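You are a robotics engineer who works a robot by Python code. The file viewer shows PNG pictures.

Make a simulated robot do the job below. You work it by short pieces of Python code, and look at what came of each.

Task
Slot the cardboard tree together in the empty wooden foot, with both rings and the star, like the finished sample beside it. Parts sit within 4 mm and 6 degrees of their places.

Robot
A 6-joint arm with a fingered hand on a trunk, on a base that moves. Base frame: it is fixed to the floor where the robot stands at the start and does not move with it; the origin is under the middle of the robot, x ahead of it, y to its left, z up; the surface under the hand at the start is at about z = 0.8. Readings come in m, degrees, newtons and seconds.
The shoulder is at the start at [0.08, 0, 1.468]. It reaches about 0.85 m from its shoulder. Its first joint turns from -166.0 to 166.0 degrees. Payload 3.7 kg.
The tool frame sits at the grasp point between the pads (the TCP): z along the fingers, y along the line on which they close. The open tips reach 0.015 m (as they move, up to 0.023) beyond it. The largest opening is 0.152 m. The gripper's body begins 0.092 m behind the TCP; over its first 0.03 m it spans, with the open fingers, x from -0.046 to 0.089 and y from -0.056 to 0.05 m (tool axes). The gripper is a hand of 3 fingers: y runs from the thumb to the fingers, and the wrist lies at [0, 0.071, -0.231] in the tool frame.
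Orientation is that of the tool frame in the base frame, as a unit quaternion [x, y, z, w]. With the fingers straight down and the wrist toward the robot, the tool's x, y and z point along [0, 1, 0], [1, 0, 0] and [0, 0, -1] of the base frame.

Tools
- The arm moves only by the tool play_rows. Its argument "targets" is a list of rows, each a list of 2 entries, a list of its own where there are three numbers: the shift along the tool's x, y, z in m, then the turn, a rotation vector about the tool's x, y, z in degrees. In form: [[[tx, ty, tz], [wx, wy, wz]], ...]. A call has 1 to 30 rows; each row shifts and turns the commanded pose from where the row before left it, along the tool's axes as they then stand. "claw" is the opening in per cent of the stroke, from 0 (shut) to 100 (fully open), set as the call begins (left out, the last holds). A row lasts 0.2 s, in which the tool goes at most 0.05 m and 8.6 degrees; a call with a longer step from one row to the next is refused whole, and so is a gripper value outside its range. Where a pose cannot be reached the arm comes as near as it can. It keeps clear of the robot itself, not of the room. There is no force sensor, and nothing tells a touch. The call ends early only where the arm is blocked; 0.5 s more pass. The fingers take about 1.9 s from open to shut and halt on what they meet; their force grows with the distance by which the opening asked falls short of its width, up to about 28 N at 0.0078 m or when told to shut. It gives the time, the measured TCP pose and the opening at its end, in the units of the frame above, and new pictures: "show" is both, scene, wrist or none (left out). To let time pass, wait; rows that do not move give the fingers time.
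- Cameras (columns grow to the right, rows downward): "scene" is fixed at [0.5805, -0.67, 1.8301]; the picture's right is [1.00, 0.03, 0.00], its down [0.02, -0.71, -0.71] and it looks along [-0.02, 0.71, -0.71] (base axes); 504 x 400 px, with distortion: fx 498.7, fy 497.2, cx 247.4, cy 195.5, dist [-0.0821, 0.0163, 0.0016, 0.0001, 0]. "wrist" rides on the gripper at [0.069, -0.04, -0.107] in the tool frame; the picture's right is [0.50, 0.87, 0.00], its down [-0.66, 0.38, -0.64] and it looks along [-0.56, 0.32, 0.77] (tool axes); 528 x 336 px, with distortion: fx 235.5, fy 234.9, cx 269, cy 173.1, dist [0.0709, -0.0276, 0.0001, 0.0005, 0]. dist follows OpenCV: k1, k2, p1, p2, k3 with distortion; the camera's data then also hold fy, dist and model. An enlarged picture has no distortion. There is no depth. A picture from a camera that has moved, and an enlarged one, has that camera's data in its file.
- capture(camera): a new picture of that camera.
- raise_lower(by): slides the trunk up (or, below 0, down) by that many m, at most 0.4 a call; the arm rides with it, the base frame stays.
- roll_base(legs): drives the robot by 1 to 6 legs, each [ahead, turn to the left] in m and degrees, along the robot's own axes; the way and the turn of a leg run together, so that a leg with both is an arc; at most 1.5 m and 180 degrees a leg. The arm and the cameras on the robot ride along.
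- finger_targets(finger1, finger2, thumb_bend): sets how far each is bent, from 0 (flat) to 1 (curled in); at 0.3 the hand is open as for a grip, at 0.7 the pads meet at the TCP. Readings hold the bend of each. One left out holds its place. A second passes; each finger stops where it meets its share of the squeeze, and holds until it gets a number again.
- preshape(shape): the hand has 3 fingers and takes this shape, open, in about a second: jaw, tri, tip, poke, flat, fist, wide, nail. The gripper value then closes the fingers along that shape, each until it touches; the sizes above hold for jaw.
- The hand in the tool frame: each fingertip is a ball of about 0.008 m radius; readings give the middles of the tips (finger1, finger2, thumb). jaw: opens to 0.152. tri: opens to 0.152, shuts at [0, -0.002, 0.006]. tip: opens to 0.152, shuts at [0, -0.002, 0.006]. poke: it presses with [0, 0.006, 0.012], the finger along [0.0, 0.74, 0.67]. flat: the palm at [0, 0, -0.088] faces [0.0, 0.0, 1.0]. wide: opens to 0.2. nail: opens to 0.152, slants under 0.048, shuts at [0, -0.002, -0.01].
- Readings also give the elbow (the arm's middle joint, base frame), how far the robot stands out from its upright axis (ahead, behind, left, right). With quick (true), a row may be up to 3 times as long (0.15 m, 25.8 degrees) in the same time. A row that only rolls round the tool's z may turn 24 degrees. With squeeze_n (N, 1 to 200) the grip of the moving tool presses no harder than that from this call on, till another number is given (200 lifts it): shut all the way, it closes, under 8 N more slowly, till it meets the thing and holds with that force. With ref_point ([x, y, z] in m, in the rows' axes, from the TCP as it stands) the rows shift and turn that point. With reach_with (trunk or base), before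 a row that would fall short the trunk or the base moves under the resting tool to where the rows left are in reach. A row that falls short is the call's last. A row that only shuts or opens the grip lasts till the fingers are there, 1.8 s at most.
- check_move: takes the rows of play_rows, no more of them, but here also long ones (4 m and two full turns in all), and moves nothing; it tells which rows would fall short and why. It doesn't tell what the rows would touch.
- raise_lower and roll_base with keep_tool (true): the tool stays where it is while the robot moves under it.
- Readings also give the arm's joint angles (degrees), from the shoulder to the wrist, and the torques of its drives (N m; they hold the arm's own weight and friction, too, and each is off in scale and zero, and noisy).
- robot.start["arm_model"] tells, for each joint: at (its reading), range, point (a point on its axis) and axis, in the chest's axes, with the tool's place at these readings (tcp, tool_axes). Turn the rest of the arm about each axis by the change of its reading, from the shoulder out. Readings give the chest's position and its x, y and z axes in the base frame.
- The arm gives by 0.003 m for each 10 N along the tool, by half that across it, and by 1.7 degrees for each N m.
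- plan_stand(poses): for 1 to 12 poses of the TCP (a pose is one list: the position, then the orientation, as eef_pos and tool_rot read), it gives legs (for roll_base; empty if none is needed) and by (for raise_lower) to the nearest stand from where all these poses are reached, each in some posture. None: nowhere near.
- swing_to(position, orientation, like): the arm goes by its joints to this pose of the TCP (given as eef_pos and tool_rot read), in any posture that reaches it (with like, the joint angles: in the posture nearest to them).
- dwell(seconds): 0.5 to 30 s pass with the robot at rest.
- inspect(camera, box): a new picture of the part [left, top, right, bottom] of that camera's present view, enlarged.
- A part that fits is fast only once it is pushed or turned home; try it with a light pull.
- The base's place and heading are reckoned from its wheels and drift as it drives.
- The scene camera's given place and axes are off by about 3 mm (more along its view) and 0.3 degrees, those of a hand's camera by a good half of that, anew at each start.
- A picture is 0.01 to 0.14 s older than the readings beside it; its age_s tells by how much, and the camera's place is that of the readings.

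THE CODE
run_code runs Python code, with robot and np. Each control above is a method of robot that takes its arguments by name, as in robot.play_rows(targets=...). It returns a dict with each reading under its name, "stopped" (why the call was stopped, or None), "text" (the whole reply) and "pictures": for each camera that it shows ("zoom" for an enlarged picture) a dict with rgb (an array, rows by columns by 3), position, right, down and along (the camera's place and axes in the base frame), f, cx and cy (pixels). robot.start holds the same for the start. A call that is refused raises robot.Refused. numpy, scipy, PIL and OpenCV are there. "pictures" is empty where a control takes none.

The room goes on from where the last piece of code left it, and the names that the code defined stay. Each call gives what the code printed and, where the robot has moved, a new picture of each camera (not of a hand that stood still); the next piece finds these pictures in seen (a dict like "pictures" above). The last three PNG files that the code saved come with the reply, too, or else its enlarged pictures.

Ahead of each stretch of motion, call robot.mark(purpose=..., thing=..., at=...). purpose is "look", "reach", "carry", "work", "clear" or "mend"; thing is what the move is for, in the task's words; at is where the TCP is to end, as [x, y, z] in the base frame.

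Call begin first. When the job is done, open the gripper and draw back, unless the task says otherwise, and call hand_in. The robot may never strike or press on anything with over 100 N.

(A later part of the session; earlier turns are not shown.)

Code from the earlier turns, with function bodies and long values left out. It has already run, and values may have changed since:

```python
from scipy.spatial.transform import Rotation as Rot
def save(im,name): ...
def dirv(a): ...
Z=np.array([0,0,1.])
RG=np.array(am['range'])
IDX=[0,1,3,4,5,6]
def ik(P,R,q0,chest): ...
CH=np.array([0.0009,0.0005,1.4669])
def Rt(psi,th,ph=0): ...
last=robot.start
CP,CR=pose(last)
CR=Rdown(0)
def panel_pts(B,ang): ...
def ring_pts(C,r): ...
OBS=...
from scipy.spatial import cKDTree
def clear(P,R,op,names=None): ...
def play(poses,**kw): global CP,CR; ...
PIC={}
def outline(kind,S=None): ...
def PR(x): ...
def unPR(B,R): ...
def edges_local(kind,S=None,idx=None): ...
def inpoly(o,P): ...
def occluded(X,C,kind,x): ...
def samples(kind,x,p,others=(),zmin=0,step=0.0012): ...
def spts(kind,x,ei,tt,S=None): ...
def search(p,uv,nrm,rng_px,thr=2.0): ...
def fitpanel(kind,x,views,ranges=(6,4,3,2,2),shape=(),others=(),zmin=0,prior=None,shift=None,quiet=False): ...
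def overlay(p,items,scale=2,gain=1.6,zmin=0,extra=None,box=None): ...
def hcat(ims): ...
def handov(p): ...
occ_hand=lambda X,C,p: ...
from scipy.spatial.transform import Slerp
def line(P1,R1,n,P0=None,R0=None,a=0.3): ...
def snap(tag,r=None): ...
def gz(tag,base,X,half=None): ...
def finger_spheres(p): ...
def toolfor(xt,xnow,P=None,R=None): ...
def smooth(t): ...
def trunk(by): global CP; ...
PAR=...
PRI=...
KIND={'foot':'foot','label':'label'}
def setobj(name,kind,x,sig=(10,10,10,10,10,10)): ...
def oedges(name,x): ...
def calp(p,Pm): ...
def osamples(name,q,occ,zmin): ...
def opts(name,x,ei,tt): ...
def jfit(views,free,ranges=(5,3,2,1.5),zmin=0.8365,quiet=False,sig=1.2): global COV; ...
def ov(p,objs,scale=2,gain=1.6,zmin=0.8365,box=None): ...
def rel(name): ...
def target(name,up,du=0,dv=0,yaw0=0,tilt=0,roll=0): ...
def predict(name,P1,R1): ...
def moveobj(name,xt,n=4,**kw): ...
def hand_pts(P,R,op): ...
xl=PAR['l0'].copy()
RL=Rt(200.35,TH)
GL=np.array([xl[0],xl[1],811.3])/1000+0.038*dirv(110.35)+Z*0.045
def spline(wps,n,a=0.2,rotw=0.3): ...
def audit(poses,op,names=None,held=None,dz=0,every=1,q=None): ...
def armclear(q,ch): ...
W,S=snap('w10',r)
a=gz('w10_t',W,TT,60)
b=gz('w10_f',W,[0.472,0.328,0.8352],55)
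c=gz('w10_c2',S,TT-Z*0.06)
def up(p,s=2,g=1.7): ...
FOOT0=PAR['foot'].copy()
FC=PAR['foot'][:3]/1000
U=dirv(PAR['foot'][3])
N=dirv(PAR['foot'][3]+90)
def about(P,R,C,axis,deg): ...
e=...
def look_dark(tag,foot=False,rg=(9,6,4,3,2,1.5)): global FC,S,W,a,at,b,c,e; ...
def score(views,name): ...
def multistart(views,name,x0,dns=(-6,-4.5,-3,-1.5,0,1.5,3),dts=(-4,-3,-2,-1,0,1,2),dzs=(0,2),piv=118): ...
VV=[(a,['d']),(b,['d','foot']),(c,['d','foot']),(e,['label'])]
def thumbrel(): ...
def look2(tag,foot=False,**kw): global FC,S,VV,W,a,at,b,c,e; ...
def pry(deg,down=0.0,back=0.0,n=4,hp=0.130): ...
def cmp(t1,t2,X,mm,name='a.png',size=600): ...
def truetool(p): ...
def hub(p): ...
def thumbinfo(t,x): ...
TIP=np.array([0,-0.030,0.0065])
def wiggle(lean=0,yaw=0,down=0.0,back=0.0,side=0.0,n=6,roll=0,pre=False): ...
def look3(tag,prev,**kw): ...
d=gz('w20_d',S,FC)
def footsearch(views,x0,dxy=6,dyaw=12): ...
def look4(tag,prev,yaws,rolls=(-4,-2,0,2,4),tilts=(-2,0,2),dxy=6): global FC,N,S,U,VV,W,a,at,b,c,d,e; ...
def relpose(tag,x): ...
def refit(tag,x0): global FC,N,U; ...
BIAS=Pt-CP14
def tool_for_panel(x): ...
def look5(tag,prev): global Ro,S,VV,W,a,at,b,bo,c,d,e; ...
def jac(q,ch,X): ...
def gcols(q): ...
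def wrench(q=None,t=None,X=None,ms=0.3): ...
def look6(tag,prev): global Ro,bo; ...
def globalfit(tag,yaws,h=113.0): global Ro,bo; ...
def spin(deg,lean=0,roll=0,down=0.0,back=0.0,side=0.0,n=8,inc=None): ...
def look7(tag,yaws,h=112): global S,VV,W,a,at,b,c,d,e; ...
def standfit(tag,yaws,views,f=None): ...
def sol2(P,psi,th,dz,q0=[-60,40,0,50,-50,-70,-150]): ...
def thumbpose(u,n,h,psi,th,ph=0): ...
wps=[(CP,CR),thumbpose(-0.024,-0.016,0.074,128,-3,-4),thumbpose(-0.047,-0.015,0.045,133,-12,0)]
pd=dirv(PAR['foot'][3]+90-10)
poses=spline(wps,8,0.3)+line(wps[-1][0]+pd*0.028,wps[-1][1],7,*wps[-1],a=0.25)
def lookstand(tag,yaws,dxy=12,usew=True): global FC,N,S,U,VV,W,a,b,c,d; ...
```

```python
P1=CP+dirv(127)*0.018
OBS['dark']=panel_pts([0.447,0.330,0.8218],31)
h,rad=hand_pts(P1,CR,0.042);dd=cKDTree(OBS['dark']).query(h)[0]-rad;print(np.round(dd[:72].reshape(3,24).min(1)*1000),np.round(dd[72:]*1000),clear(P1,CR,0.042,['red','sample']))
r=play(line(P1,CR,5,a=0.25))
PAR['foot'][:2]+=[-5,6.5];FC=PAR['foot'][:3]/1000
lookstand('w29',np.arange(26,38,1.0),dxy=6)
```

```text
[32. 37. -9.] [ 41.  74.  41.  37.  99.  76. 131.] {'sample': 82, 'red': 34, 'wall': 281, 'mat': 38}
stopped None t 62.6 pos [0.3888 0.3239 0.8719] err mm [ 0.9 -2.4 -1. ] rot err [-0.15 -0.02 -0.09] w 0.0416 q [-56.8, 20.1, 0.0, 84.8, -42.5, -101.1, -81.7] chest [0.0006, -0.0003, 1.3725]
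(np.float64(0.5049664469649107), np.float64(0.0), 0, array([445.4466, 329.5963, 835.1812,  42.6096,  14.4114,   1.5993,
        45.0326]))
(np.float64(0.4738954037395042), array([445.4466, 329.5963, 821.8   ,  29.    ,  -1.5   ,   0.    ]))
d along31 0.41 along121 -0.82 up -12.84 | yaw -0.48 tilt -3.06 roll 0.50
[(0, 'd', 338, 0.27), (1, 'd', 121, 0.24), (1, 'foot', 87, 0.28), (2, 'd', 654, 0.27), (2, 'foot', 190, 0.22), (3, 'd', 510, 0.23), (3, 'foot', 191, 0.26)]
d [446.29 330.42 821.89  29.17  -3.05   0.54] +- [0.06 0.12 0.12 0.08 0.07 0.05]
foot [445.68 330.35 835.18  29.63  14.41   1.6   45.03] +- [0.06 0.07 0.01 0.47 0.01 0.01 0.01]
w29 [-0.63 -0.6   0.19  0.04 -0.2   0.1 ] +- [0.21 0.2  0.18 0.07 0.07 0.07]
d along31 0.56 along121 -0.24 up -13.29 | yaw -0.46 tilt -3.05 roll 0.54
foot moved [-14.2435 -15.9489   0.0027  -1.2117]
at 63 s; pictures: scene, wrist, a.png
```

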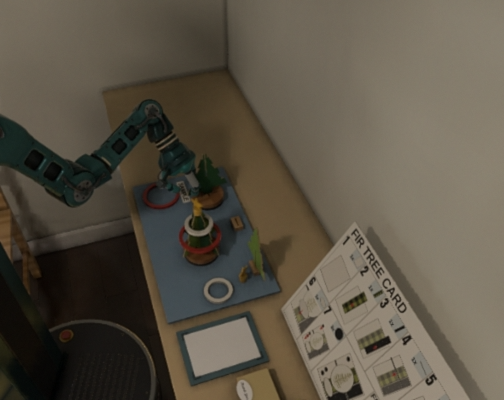

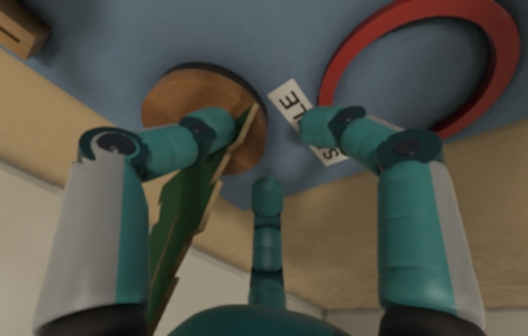

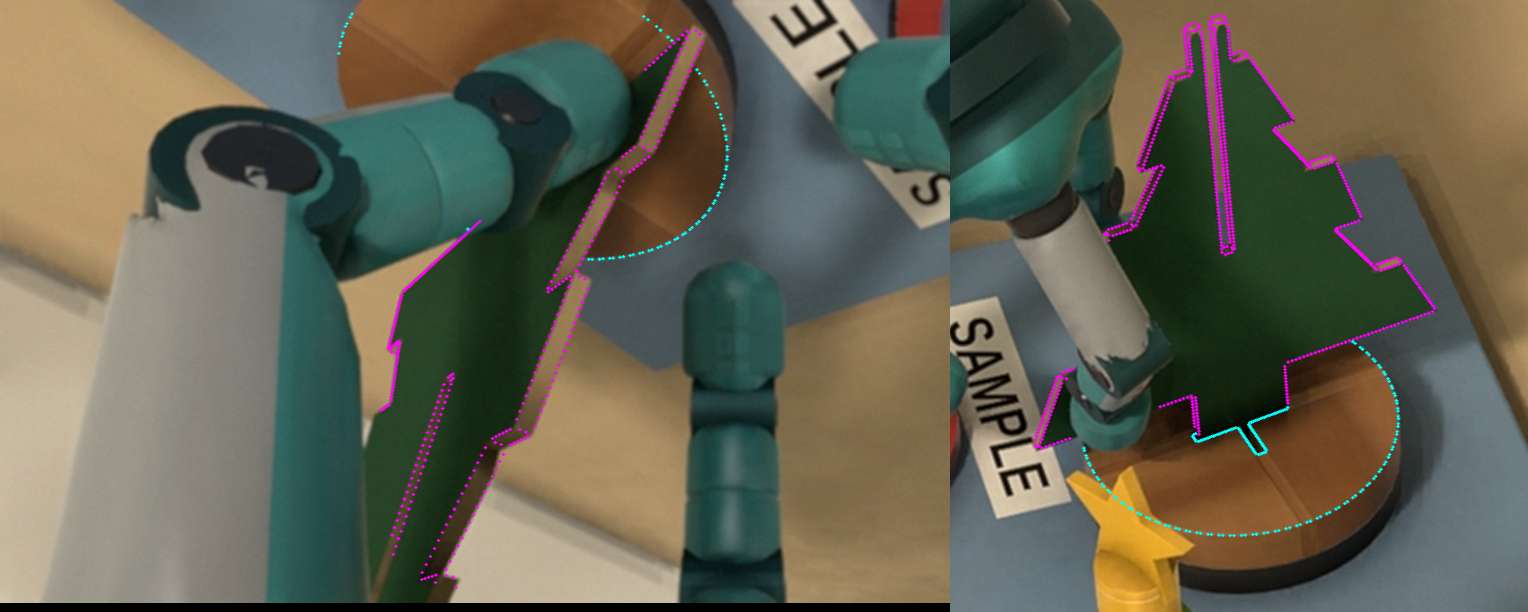

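```python
def panel_cloud(x):
    B,R=PR(x);L=panel_pts([0,0,0],0);return L@R.T+B
OBS['dark']=panel_cloud(PAR['d']);OBS['foot']=np.vstack([ring_pts(FC,r) for r in (0.01,0.02,0.03,0.038,0.045)])
PL=GL-RL@np.array([0,-0.003,0.006])-np.array([0.001,0.0007,0.0007]);Ppre=PL-RL[:,2]*0.035+Z*0.012
pa=spline([(CP,CR),(CP-N*0.008+Z*0.006,CR),(CP-N*0.012+Z*0.06,Rt(138,-8))],7,0.3)
q=audit(pa,0.042,['dark','sample'],every=2)
Pb=pa[-1][0]+Z*0.05
wps=[(Pb,pa[-1][1]),(np.array([0.415,0.30,1.035]),Rt(148,0)),(np.array([0.49,0.255,1.04]),Rt(166,12)),(np.array([0.552,0.19,0.965]),Rt(189,31)),(Ppre,RL)]
pb=spline(wps,21)
q=audit(pb,0.042,['dark','sample','light'],dz=0.05,q=q,every=1)
for P in (Ppre,PL):
    ch=np.array(last['chest position'])+Z*0.05;q2,e_=ik(P,RL,q,ch);print(np.round(q2),armclear(q2,ch),clear(P,RL,0.042))
```

```text
0 [0.39  0.323 0.875] {'sample': 80, 'dark': -1, 'wall': 280, 'mat': 40}  [ -57   20   86  -43 -101  -82] 
2 [0.393 0.317 0.893] {'sample': 83, 'dark': 8, 'wall': 279, 'mat': 58}  [ -56   20   89  -43 -104  -86] 
4 [0.394 0.316 0.918] {'sample': 79, 'dark': 11, 'wall': 279, 'mat': 85}  [ -55   22   93  -43 -107  -94] 
6 [0.394 0.316 0.933] {'sample': 81, 'dark': 15, 'wall': 280, 'mat': 100}  [ -55   23   94  -43 -109  -98] 
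max step 0.013565952636283787 1.9865966995419264
0 [0.394 0.315 0.986] {'sample': 106, 'dark': 30, 'light': 225, 'wall': 280, 'mat': 153}  [ -55   24   94  -43 -109  -99] 
1 [0.396 0.314 0.995] {'sample': 108, 'dark': 31, 'light': 227, 'wall': 279, 'mat': 162}  [ -54   24   95  -44 -110 -102] 
2 [0.4   0.311 1.01 ] {'sample': 113, 'dark': 37, 'light': 229, 'wall': 274, 'mat': 178}  [ -53   26   96  -44 -111 -107] 
3 [0.407 0.306 1.027] {'sample': 119, 'dark': 45, 'light': 229, 'wall': 265, 'mat': 196}  [ -52   28   96  -44 -112 -113] 
4 [0.416 0.299 1.035] {'sample': 119, 'dark': 49, 'light': 225, 'wall': 253, 'mat': 205}  [ -51   30   95  -43 -112 -119] 
5 [0.43  0.291 1.037] {'sample': 116, 'dark': 48, 'light': 216, 'wall': 238, 'mat': 206}  [ -49   32   93  -42 -110 -125] 
6 [0.449 0.281 1.039] {'sample': 104, 'dark': 52, 'light': 204, 'wall': 220, 'mat': 206}  [ -47   33   90  -41 -107 -130] 
7 [0.468 0.27  1.04 ] {'sample': 92, 'dark': 62, 'light': 190, 'wall': 201, 'mat': 206}  [ -44   35   87  -40 -104 -135] 
8 [0.485 0.259 1.04 ] {'sample': 83, 'dark': 73, 'light': 177, 'wall': 186, 'mat': 205}  [ -43   36   84  -39 -101 -140] 
9 [0.498 0.248 1.039] {'sample': 76, 'dark': 80, 'light': 164, 'wall': 174, 'mat': 203}  [ -41   37   82  -39  -98 -145] 
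10 [0.511 0.238 1.032] {'sample': 70, 'dark': 84, 'light': 150, 'wall': 163, 'mat': 195}  [ -41   37   79  -39  -94 -149] 
11 [0.524 0.228 1.02 ] {'sample': 66, 'dark': 82, 'light': 135, 'wall': 153, 'mat': 182}  [ -40   37   75  -40  -90 -152] 
12 [0.535 0.217 1.005] {'sample': 62, 'dark': 80, 'light': 117, 'wall': 145, 'mat': 166}  [ -39   36   71  -40  -85 -154] 
13 [0.544 0.207 0.989] {'sample': 61, 'dark': 84, 'light': 97, 'wall': 139, 'mat': 148}  [ -38   36   68  -41  -80 -157] 
14 [0.55  0.195 0.972] {'sample': 60, 'dark': 92, 'light': 78, 'wall': 136, 'mat': 131}  [ -38   35   65  -42  -76 -159] 
15 [0.554 0.183 0.956] {'sample': 57, 'dark': 100, 'light': 60, 'wall': 137, 'mat': 114}  [ -38   33   63  -44  -72 -161] 
16 [0.557 0.171 0.938] {'sample': 56, 'dark': 97, 'light': 42, 'wall': 139, 'mat': 95}  [ -37   31   62  -45  -67 -162] 
17 [0.559 0.16  0.922] {'sample': 43, 'dark': 90, 'light': 28, 'wall': 142, 'mat': 78}  [ -36   30   60  -47  -63 -162] 
18 [0.559 0.152 0.909] {'sample': 33, 'dark': 79, 'light': 18, 'wall': 145, 'mat': 65}  [ -36   28   58  -49  -60 -162] 
19 [0.559 0.147 0.902] {'sample': 27, 'dark': 73, 'light': 13, 'wall': 147, 'mat': 57}  [ -36   28   58  -50  -58 -162] 
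20 [0.559 0.145 0.899] {'sample': 25, 'dark': 71, 'light': 12, 'wall': 148, 'mat': 54}  [ -36   27   57  -50  -57 -162] 
max step 0.02221742906065327 5.029030340853696
[ -36.   27.    0.   57.  -50.  -57. -162.] ({'sample': 121, 'dark': 126}, array([0.2329, 0.1092, 1.1354]), array([0.4415, 0.2595, 1.0756])) {'sample': 25, 'dark': 71, 'light': 12, 'star': 68, 'foot': 106, 'red': 198, 'wall': 148, 'mat': 54}
[ -33.   29.    0.   45.  -56.  -49. -153.] ({'sample': 85, 'dark': 116}, array([0.2461, 0.1067, 1.1419]), array([0.4494, 0.2384, 1.0368])) {'sample': 23, 'dark': 61, 'light': 9, 'star': 26, 'foot': 112, 'red': 196, 'wall': 148, 'mat': 16}
at 63 s; pictures: none, as the robot has not moved
```

```python
robot.mark(purpose='clear',thing='dark green tree panel',at=Pb.round(4).tolist())
r=play(pa);r=trunk(0.05)
Sx=robot.inspect(camera='scene',box=[165,140,255,212])['pictures']['zoom']
robot.mark(purpose='reach',thing='light green tree panel',at=PL.round(4).tolist())
r=play(pb,show='both')
W,S=snap('w30',r)
a=gz('w30_a',W,xl[:3]/1000+Z*0.07,140);b=gz('w30_b',W,GL,70)
setobj('l0','light',xl)
PAR['w30']=np.zeros(6);PRI['w30']=(np.zeros(6),np.array([1,1,1,.15,.15,.15]))
jfit([(a,['l0']),(b,['l0']),(PIC['s0_light'],['l0'])],[],ranges=(14,10,6,4,2,1.5),zmin=0.828)
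P,R=truetool(a);B,Rp=PR(xl);print('true tool - commanded',(P-CP)*1000,Rot.from_matrix(R@CR.T).as_rotvec(degrees=True));print('panel plane at tool y',(R.T@(GL-P))*1000,R.T@Rp[:,1])
save(ov(a,['l0'],2.2,zmin=0.828),'a.png')
```

```text
stopped None t 64.4 pos [0.3951 0.3157 0.9335] err mm [ 1.3 -0.2  0.6] rot err [-0.02 -0.04 -0.11] w 0.042 q [-54.7, 23.2, 0.0, 93.7, -43.3, -108.4, -97.7] chest [0.0006, 0.0, 1.3725]
stopped None t 65.6 pos [0.3937 0.3154 0.9822] err mm [-0.1 -0.5 -0.7] rot err [-0.02 -0.04 -0.22] w 0.042 q [-54.6, 23.2, 0.0, 94.2, -43.5, -108.8, -98.1] chest [0.0003, -0.0001, 1.421]
stopped None t 70.2 pos [0.5602 0.145  0.8965] err mm [ 0.7 -0.1 -2.5] rot err [ 0.19 -0.    0.03] w 0.042 q [-35.5, 27.3, 0.0, 57.4, -49.9, -56.9, -162.2] chest [0.0003, -0.0, 1.421]
[(0, 'l0', 487, 0.24), (1, 'l0', 227, 0.48), (2, 'l0', 633, 0.24)]
w30 [ 0.05 -1.5   1.5  -0.17 -0.02  0.37] +- [0.21 0.21 0.29 0.07 0.06 0.04]
true tool - commanded [ 1.6297 -2.4844 -2.808 ] [ 0.023   0.1363 -0.2639]
panel plane at tool y [-7.8658 -3.7064 45.4392] [0.001  1.     0.0021]
at 70 s; pictures: scene, wrist, a.png
```

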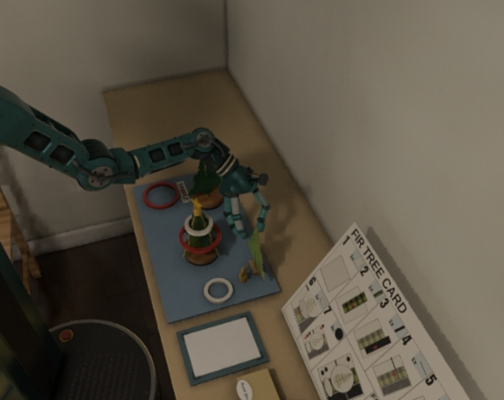

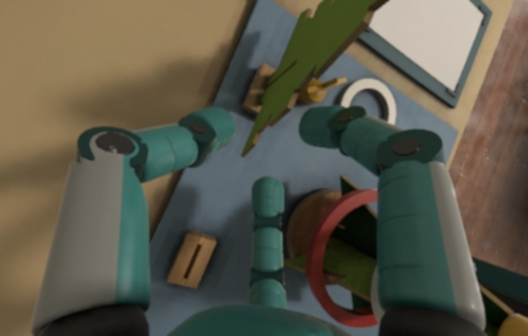

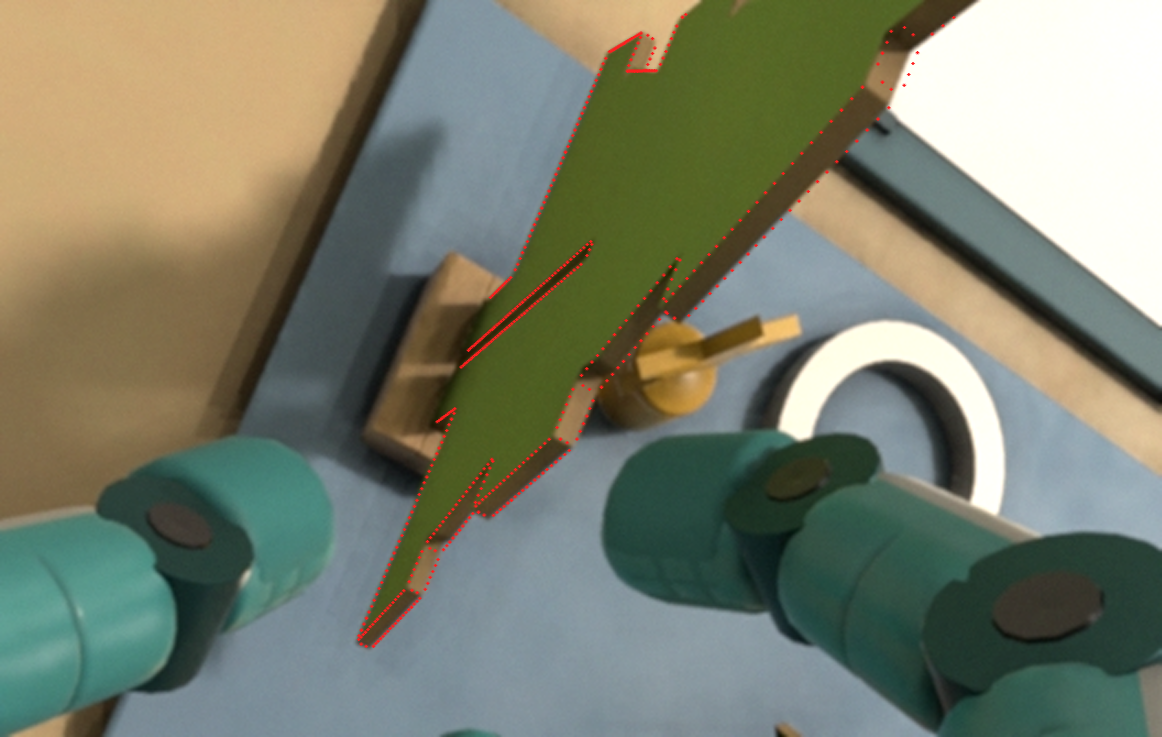

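```python
gz('w30_star',W,[0.554,0.052,0.835],50);gz('w30_white',W,[0.495,0.017,0.82],55);gz('s30_c',S,FC+Z*0.06)
dv=R.T@(GL-P)-np.array([0,-0.0032,0.006]);P1=CP+CR@dv
r=play(line(P1,CR,5),claw=16)
r=play([(CP,CR)]*4,claw=2.6,squeeze_n=8,show='both');print(r['fingertips'],r['bend'])
W,S=snap('w31',r)
a=gz('w31_a',W,xl[:3]/1000+Z*0.06,140);b=gz('w31_b',W,GL,60);c=gz('w31_c',S,xl[:3]/1000+Z*0.075)
setobj('l','light',xl);PAR['w31']=PAR['w30'].copy();PRI['w31']=(PAR['w30'].copy(),np.array([.7,.7,.7,.15,.15,.15]))
jfit([(a,['l']),(b,['l']),(c,['l'])],['l'],ranges=(12,8,6,4,2,1.5),zmin=0.828)
def tipsrel(p,name):
    P,R=truetool(p);B,Rp=PR(PAR[name]);print('tips in panel',[np.round(Rp.T@(P+R@t-B)*1000,1).tolist() for t in p['tips']],'panel normal in tool',np.round(R.T@Rp[:,1],3))
tipsrel(a,'l')
save(hcat([ov(a,['l'],1.8,zmin=0.828),ov(c,['l'],1.7,zmin=0.828,box=(120,20,400,380))]),'a.png');save(up(b,2),'b.png')
```

```text
stopped None t 71.4 pos [0.5674 0.1269 0.8626] err mm [ 0.7 -0.3 -1.1] rot err [ 0.19 -0.    0.03] w 0.023 q [-33.1, 29.2, 0.0, 46.1, -54.7, -49.3, -154.8] chest [0.0004, -0.0, 1.421]
stopped None t 73.0 pos [0.567  0.1264 0.8626] err mm [ 0.3 -0.8 -1.1] rot err [ 0.19 -0.    0.03] w 0.009 q [-33.0, 29.1, 0.0, 46.3, -54.7, -49.3, -154.9] chest [0.0002, -0.0003, 1.421]
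[[0.0068, 0.0042, 0.0039], [-0.0072, 0.0032, 0.0037], [-0.0003, -0.0112, 0.0053]] [0.71, 0.71, 0.67]
[(0, 'l', 187, 0.35), (1, 'l', 49, 0.45), (2, 'l', 599, 0.31)]
l [585.74  84.99 812.88 110.23   2.25  -0.48] +- [0.06 0.51 0.57 0.07 0.05 0.12]
w31 [-0.06 -4.05  2.94 -0.3   0.02  0.61] +- [0.51 0.32 0.49 0.1  0.1  0.09]
tips in panel [[32.7, 8.1, 47.9], [43.5, 6.7, 39.1], [37.0, -7.5, 42.8]] panel normal in tool [ 0.029  0.999 -0.022]
at 73 s; pictures: scene, wrist, a.png, b.png
```

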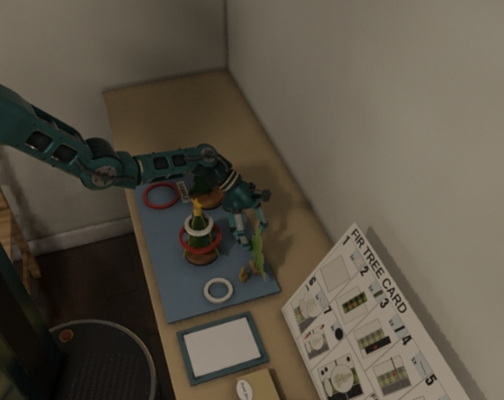

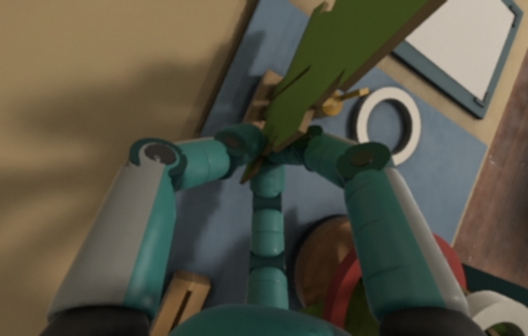

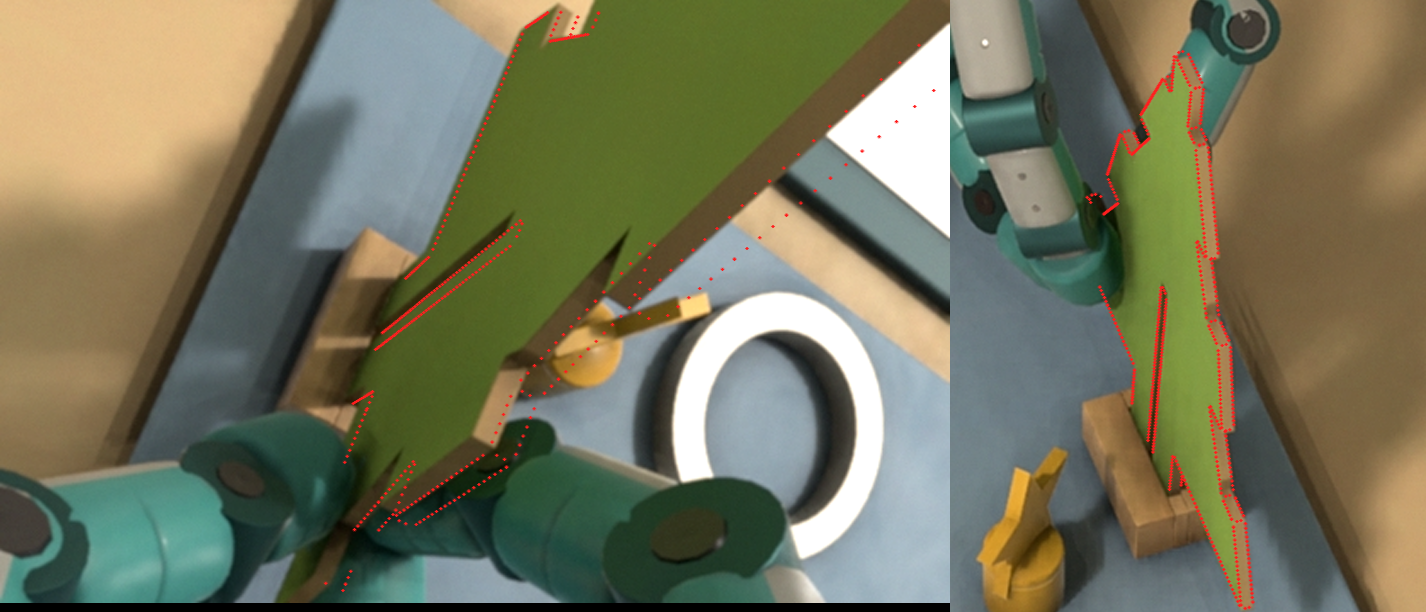

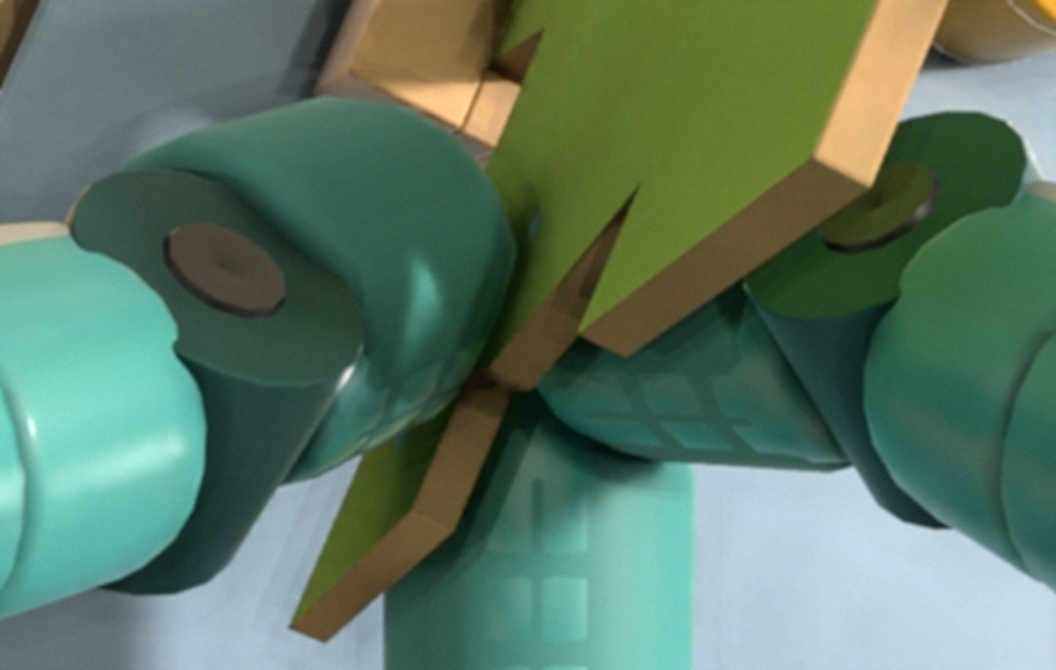

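```python
def handfit(name,views,tag,x0,rngs=(8,6,4,3,2,1.5),zmin=0.828,grid=None,piv=(0.038,0,0.045),sig=(10,10,10,10,10,10)):
    for p,_ in views: search(p,np.zeros((1,2)),np.array([[1.,0]]),1)
    res=[];B,Rp=PR(x0);g=grid or dict(dn=(-2,-1,0,1,2),dt=(-1,0,1,2,3,4),dy=(-3,-1.5,0,1.5,3),dz=(0,1.5))
    for dn in g['dn']:
      for dt in g['dt']:
        for dy in g['dy']:
          for dz in g['dz']:
            y=np.array(x0,float);y[4]+=dt;y[3]+=dy;_,R2=PR(y);y[:3]=(B+(Rp-R2)@np.array(piv))*1000+dn*Rp[:,1]+dz*Z;PAR[name]=y;res.append((score(views,name),dn,dt,dy,dz,y))
    res.sort(key=lambda t:-t[0]);print([np.round(t[:5],2).tolist() for t in res[:3]]);setobj(name,KIND[name],res[0][5],sig)
    jfit(views,[name],ranges=rngs,zmin=zmin)
PAR['w31']=PAR['w30'].copy()
handfit('l',[(a,['l']),(c,['l'])],'w31',xl,grid=dict(dn=(-2,-1,0,1),dt=(1,2,3),dy=(-2,0,2),dz=(0,1.5)))
tipsrel(a,'l')
save(hcat([ov(a,['l'],1.8,zmin=0.828),ov(c,['l'],1.7,zmin=0.828,box=(120,20,400,380))]),'a.png')
cmp('s0_light','w31_c',xl[:3]/1000+Z*0.015,35,'b.png')
```

```text
[[0.61, -2.0, 3.0, 0.0, 1.5], [0.61, -2.0, 3.0, 0.0, 0.0], [0.59, -2.0, 2.0, 0.0, 0.0]]
[(0, 'l', 388, 0.28), (1, 'l', 591, 0.29)]
l [585.74  85.88 811.64 110.07   2.31  -0.39] +- [0.07 0.51 0.56 0.06 0.05 0.12]
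w31 [ 0.47 -0.94  1.25 -0.1  -0.08  0.15] +- [0.5  0.32 0.5  0.1  0.09 0.09]
tips in panel [[34.2, 9.3, 51.0], [45.0, 8.0, 42.2], [38.7, -6.3, 46.0]] panel normal in tool [ 0.023  0.999 -0.032]
at 73 s; pictures: a.png, b.png
```

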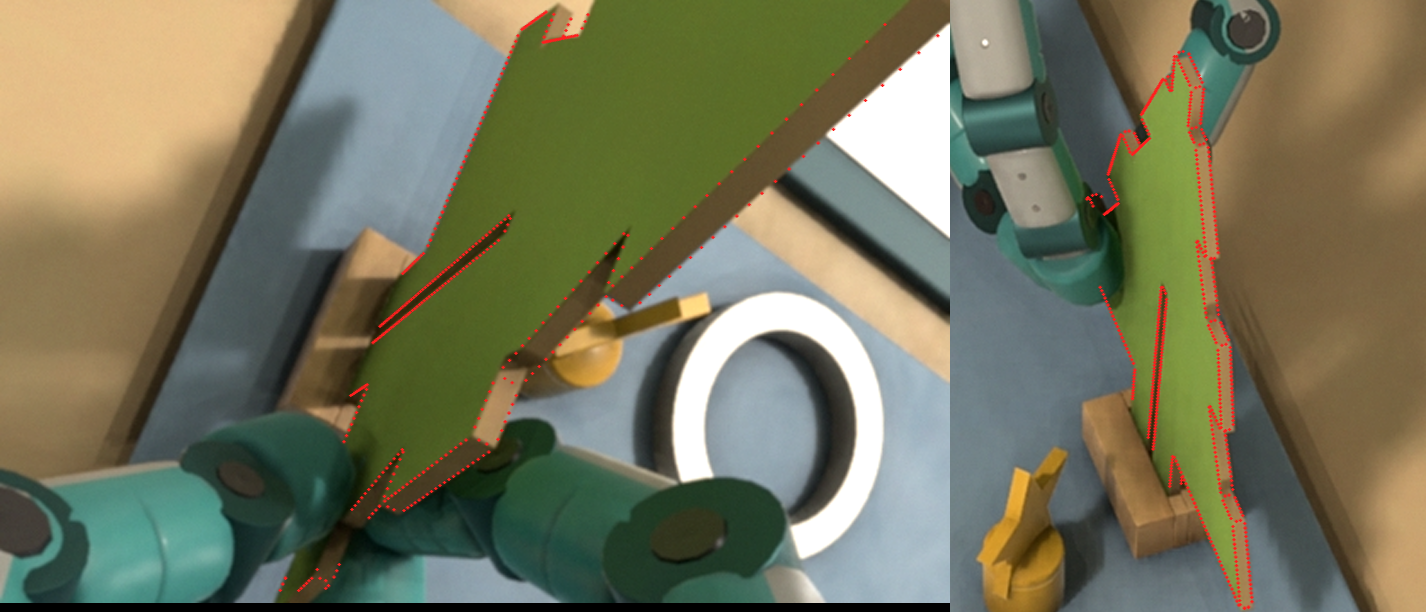

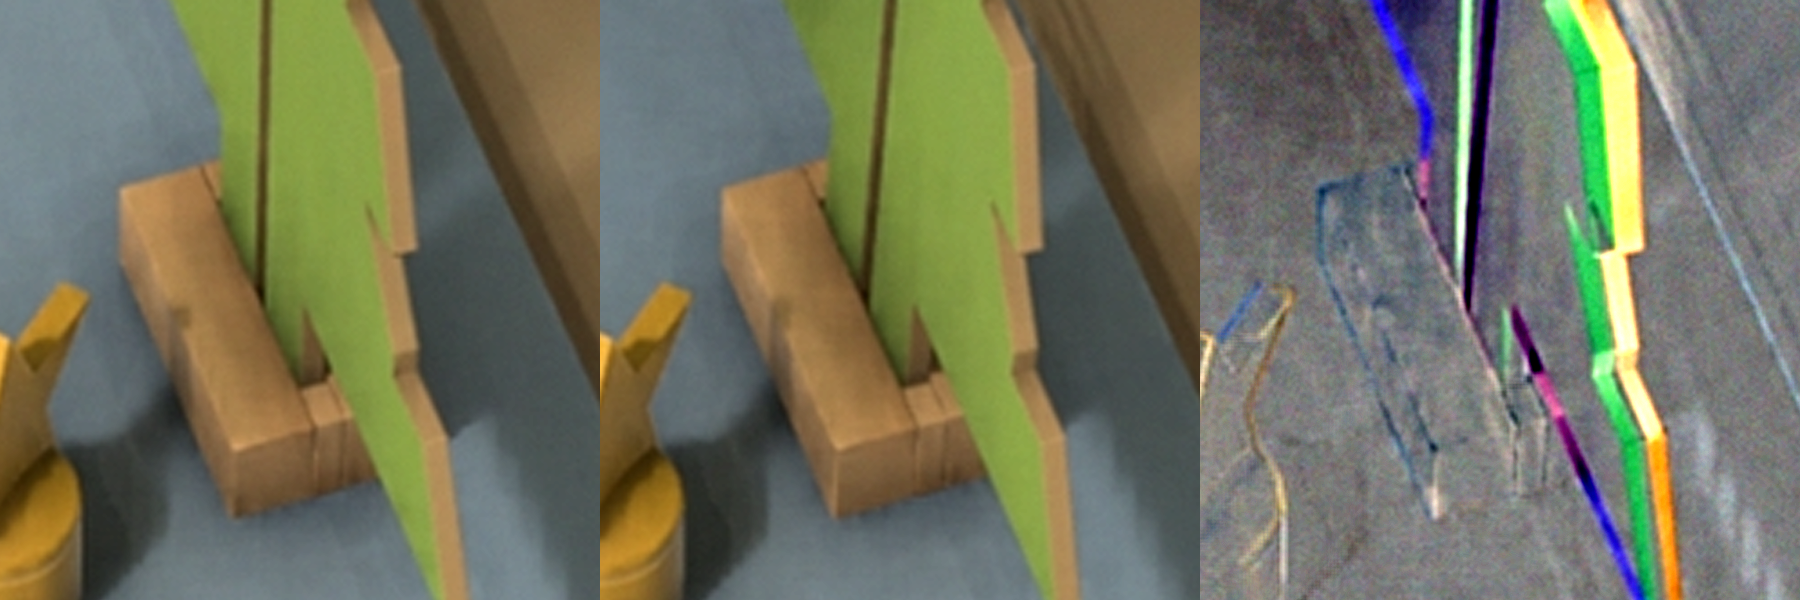

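```python
robot.mark(purpose='carry',thing='light green tree panel',at=[0.423,0.362,0.872])
x=PAR['l'].copy();x[4]=0.8;x[2]+=1.5;x[:3]+=0.2*dirv(200.2)
Pa,Ra=toolfor(x,PAR['l']);x[2]+=23;Pb,Rb=toolfor(x,PAR['l']);predict('l',Pb,Rb)
r=play([(Pa,Ra)]+line(Pb,Rb,5,Pa,Ra),show='both');print(r['fingertips'],r['bend'])
W,S=snap('w32',r);B=PAR['l'][:3]/1000
a=gz('w32_a',W,B+Z*0.06,140);c=gz('w32_c',S,B+Z*0.055)
PAR['w32']=PAR['w30'].copy();PRI['w32']=(PAR['w30'].copy(),np.array([.7,.7,.7,.15,.15,.15]))
handfit('l',[(a,['l']),(c,['l'])],'w32',PAR['l'].copy(),grid=dict(dn=(-1,0,1),dt=(-2,0,2,4,6),dy=(-4,-2,0,2,4),dz=(0,)))
tipsrel(a,'l')
save(hcat([ov(a,['l'],1.8,zmin=0.828),ov(c,['l'],1.7,zmin=0.828,box=(120,0,400,396))]),'a.png')
```

```text
stopped None t 74.7 pos [0.564  0.1258 0.8874] err mm [-1.2 -0.8 -0.7] rot err [0.05 0.13 0.18] w 0.0074 q [-33.3, 25.3, 0.0, 58.2, -50.9, -53.5, -161.4] chest [0.0003, -0.0, 1.421]
[[0.0068, 0.0042, 0.0039], [-0.0072, 0.0032, 0.0037], [0.0, -0.0112, 0.006]] [0.71, 0.71, 0.68]
[[0.49, 1.0, 0.0, 0.0, 0.0], [0.46, -1.0, 2.0, -4.0, 0.0], [0.45, 0.0, 0.0, -2.0, 0.0]]
[(0, 'l', 473, 0.25), (1, 'l', 665, 0.29)]
l [583.84  87.07 835.14 109.28   1.02  -1.67] +- [0.05 0.51 0.56 0.06 0.05 0.11]
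w32 [-0.31 -1.41  0.6  -0.04 -0.12  0.17] +- [0.49 0.33 0.49 0.09 0.08 0.08]
tips in panel [[34.3, 9.4, 51.2], [44.9, 8.2, 42.1], [38.3, -6.2, 45.8]] panel normal in tool [ 0.014  0.999 -0.046]
at 75 s; pictures: scene, wrist, a.png
```

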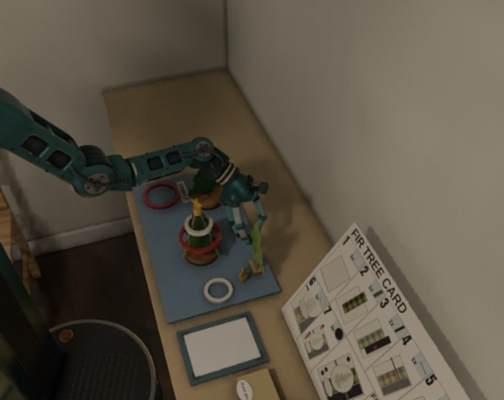

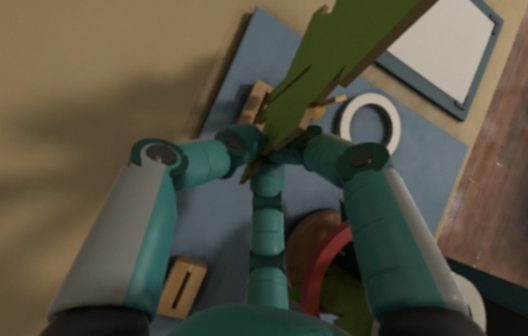

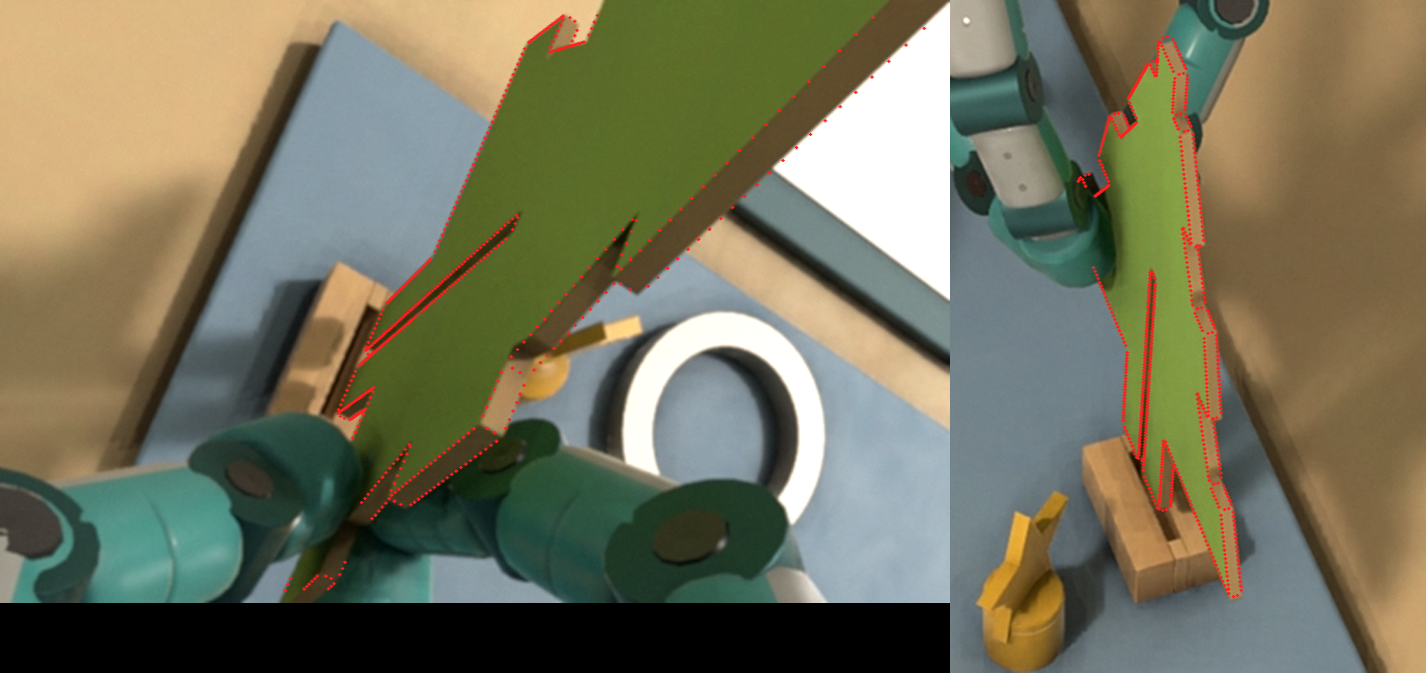

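```python
Sx.update(cam='scene',pose='s',tool=(np.array([0.3937,0.3154,0.9822]),Rt(138,-8)),tips=np.array([[0.025,0.0145,0.006],[-0.025,0.0145,0.006],[0,-0.029,0.006]]));PIC['sx']=Sx
setobj('d','dark',PAR['d'],(0.5,0.5,0.2,3,5,3));PRI['foot']=(PAR['foot'].copy(),np.array([2,2,0.01,2,0.01,0.01,0.01]))
res=[];xd_=PAR['d'].copy();search(Sx,np.zeros((1,2)),np.array([[1.,0]]),1)
for tl in np.arange(-3.5,3.6,0.5):
    PAR['d']=xd_.copy();PAR['d'][4]=tl;res.append((score([(Sx,['d'])],'d'),tl))
print(sorted(res)[-3:]);PAR['d']=xd_.copy();PAR['d'][4]=sorted(res)[-1][1]
jfit([(Sx,['d','foot'])],['d','foot'],ranges=(4,3,2,1.5));rel('d')
save(ov(Sx,['d','foot'],2.5),'a.png')
```

```text
[(np.float64(0.594547246087264), np.float64(-2.5)), (np.float64(0.6330970520883141), np.float64(-3.0)), (np.float64(0.6873904833845732), np.float64(-3.5))]
[(0, 'd', 705, 0.24), (0, 'foot', 195, 0.21)]
d [446.12 330.18 821.92  29.01  -2.87   0.05] +- [0.1  0.24 0.18 0.14 0.13 0.08]
foot [445.46 330.41 835.18  29.24  14.41   1.6   45.03] +- [0.09 0.11 0.01 0.66 0.01 0.01 0.01]
d along31 0.46 along121 -0.53 up -13.26 | yaw -0.24 tilt -2.87 roll 0.05
at 75 s; pictures: a.png
```

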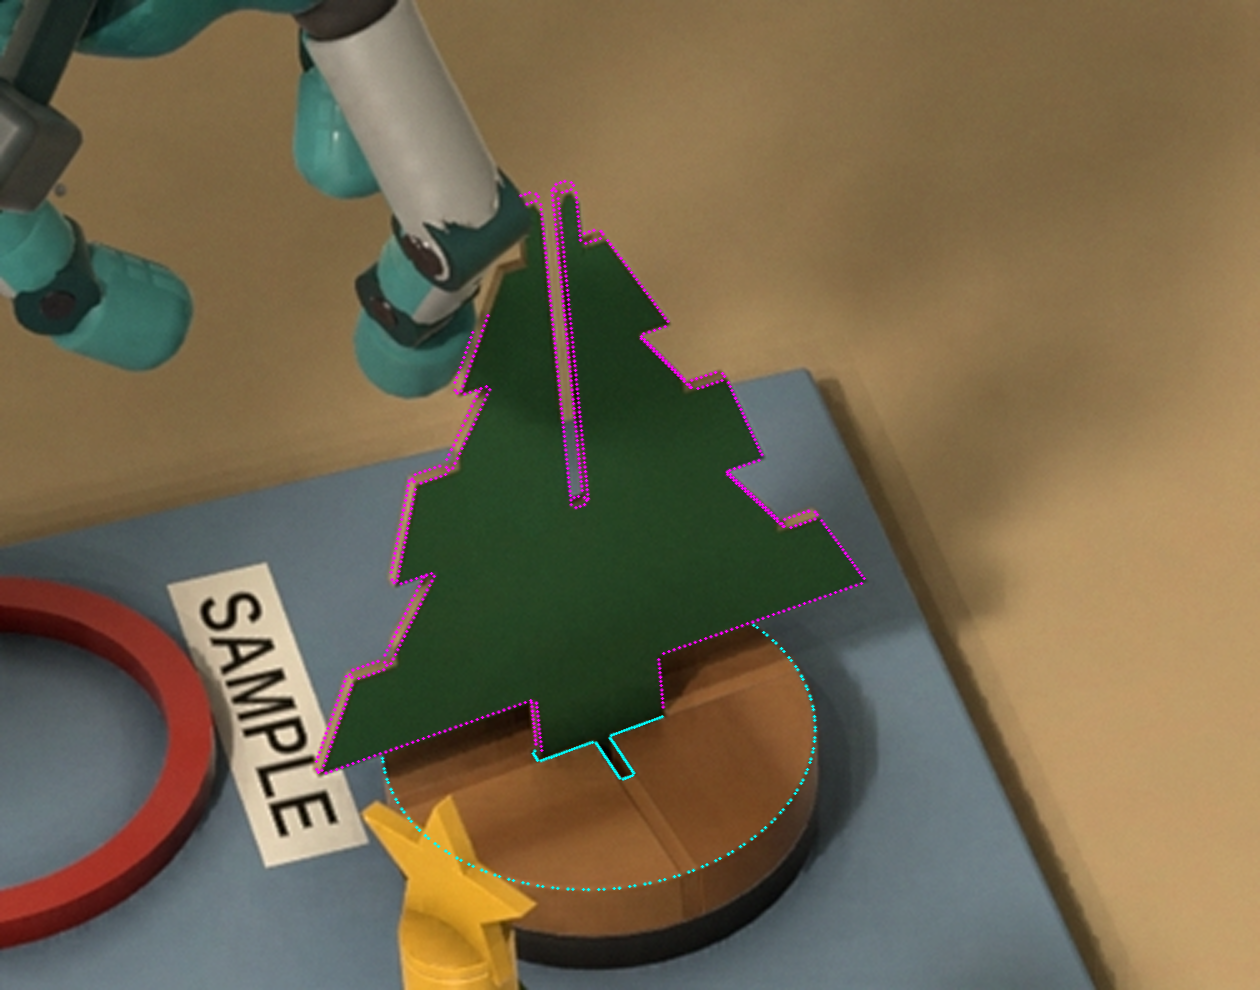

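```python
OBS['dark']=panel_cloud(PAR['d']);OBS.pop('light',None)
def cross_target(s,du=0,dn=0,xd=None):
    B,Rd=PR(PAR['d'] if xd is None else xd);return unPR(B+Rd@np.array([du,dn,s])/1000,Rd@Rot.from_euler('z',90,degrees=True).as_matrix())
xt=cross_target(164);print(xt)
P1,R1=toolfor(xt,PAR['l']);held=(panel_cloud(PAR['l'])-CP)@CR
Pb=CP+Z*0.055;sl=Slerp([0,1],Rot.from_matrix([CR,R1]))
wps=[(Pb,CR),(np.array([0.535,0.215,1.005]),sl(0.15).as_matrix()),(np.array([0.47,0.315,1.052]),sl(0.7).as_matrix()),(P1,R1)]
pb=spline(wps,16,0.25);print(P1)
q=audit(pb,0.004,['dark','sample'],held=held,dz=0.055)
```

```text
[442.2625 337.4191 985.7154 119.0041   0.0479   2.8666]
[0.4144 0.3764 1.035 ]
0 [0.565 0.129 0.945] {'sample': 41, 'dark': 117, 'wall': 156, 'mat': 110} {'sample': 81, 'dark': 223} [ -34   26   58  -51  -54 -161] 
1 [0.563 0.138 0.952] {'sample': 46, 'dark': 116, 'wall': 155, 'mat': 117} {'sample': 84, 'dark': 216} [ -35   26   59  -51  -56 -161] 
2 [0.559 0.151 0.962] {'sample': 55, 'dark': 111, 'wall': 154, 'mat': 127} {'sample': 83, 'dark': 202} [ -37   27   60  -51  -58 -162] 
3 [0.553 0.17  0.976] {'sample': 64, 'dark': 101, 'wall': 153, 'mat': 141} {'sample': 84, 'dark': 184} [ -39   27   62  -50  -61 -162] 
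4 [0.545 0.192 0.991] {'sample': 67, 'dark': 92, 'wall': 154, 'mat': 156} {'sample': 86, 'dark': 162} [ -42   28   63  -50  -65 -163] 
5 [0.536 0.213 1.004] {'sample': 75, 'dark': 80, 'wall': 155, 'mat': 169} {'sample': 88, 'dark': 141} [ -45   30   64  -51  -68 -163] 
6 [0.525 0.235 1.017] {'sample': 86, 'dark': 65, 'wall': 158, 'mat': 181} {'sample': 92, 'dark': 119} [ -47   31   64  -51  -70 -163] 
7 [0.513 0.256 1.03 ] {'sample': 100, 'dark': 54, 'wall': 163, 'mat': 194} {'sample': 95, 'dark': 99} [ -50   32   65  -52  -73 -163] 
8 [0.499 0.277 1.041] {'sample': 117, 'dark': 51, 'wall': 170, 'mat': 205} {'sample': 94, 'dark': 82} [ -54   33   65  -53  -75 -163] 
9 [0.483 0.297 1.049] {'sample': 134, 'dark': 55, 'wall': 178, 'mat': 213} {'sample': 97, 'dark': 69} [ -57   34   65  -54  -77 -163] 
10 [0.468 0.318 1.052] {'sample': 151, 'dark': 55, 'wall': 186, 'mat': 215} {'sample': 103, 'dark': 59} [ -60   35   62  -55  -78 -161] 
11 [0.451 0.338 1.05 ] {'sample': 168, 'dark': 55, 'wall': 195, 'mat': 213} {'sample': 110, 'dark': 46} [ -63   37   59  -56  -79 -158] 
12 [0.436 0.355 1.045] {'sample': 183, 'dark': 54, 'wall': 205, 'mat': 208} {'sample': 119, 'dark': 26} [ -65   38   54  -57  -79 -155] 
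13 [0.424 0.367 1.04 ] {'sample': 193, 'dark': 56, 'wall': 212, 'mat': 203} {'sample': 127, 'dark': 15} [ -67   40   50  -58  -78 -152] 
14 [0.417 0.374 1.036] {'sample': 200, 'dark': 60, 'wall': 217, 'mat': 199} {'sample': 132, 'dark': 12} [ -68   41   47  -58  -78 -150] 
15 [0.414 0.376 1.035] {'sample': 202, 'dark': 61, 'wall': 218, 'mat': 198} {'sample': 134, 'dark': 11} [ -69   41   46  -59  -78 -149] 
max step 0.027880306562041986 1.432177882177141
at 75 s; pictures: none, as the robot has not moved
```

```python
RELl=relpose_l=None
def inhand(p,name):
    P,R=truetool(p);B,Rp=PR(PAR[name]);return R.T@(B-P),R.T@Rp
ih=inhand(a,'l')
r=trunk(0.055);r=play(pb);print(r['fingertips'],r['bend'])
setobj('l','light',xt)
def relcross():
    Bd,Rd=PR(PAR['d']);Bl,Rl=PR(PAR['l']);o=Rd.T@(Bl-Bd)*1000;ax=Rd.T@Rl[:,2];s=o[2]
    ang=Rot.from_matrix(Rd.T@Rl).as_euler('ZXY',degrees=True)
    at_=lambda h:(o+ax*(h-s))[:2]
    print('light bottom in dark frame u %.2f n %.2f s %.2f | axis slope deg u %.2f n %.2f | yaw %.2f | at dark top %s at slot root %s'%(*o,np.degrees(ax[0]),np.degrees(ax[1]),ang[0]-90,np.round(at_(154),2),np.round(at_(76),2)))
def looklight(tag,grid=None,freed=True,foot=False):
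    global a,b,c,d,e,W,S,VV,ih
    W,S=snap(tag);B,Rl=PR(PAR['l']);Bd,Rd=PR(PAR['d'])
    a=gz(tag+'_a',W,B+Z*0.05,140);b=gz(tag+'_b',W,B+Z*0.005,60);c=gz(tag+'_c',S,B+Z*0.05);d=gz(tag+'_d',S,Bd+Z*0.07);e=gz(tag+'_e',W,Bd+Z*0.06,110)
    VV=[(a,['l','d']),(b,['l','d']),(c,['l','d']),(d,['l','d','foot']),(e,['l','d','foot'])]
    return VV
looklight('w33')
save(hcat([up(W,1.7,1.4),up(c,1.45)]),'a.png');save(hcat([up(b,1.6),up(e,1.6)]),'b.png')
```

```text
stopped None t 75.9 pos [0.5661 0.1268 0.9428] err mm [ 0.9  0.2 -0.3] rot err [0.05 0.13 0.18] w 0.008 q [-33.4, 25.5, 0.0, 57.3, -51.3, -53.2, -160.7] chest [0.0003, -0.0, 1.4782]
stopped None t 79.6 pos [0.4136 0.3775 1.0351] err mm [-0.8  1.1  0.1] rot err [0.08 0.15 0.06] w 0.0073 q [-68.7, 41.6, 0.0, 45.2, -58.6, -77.6, -148.9] chest [0.0, 0.0002, 1.4782]
[[0.0072, 0.0032, 0.0048], [-0.0066, 0.0038, 0.0057], [-0.0006, -0.0105, 0.0053]] [0.71, 0.7, 0.68]
at 80 s; pictures: scene, wrist, a.png, b.png
```

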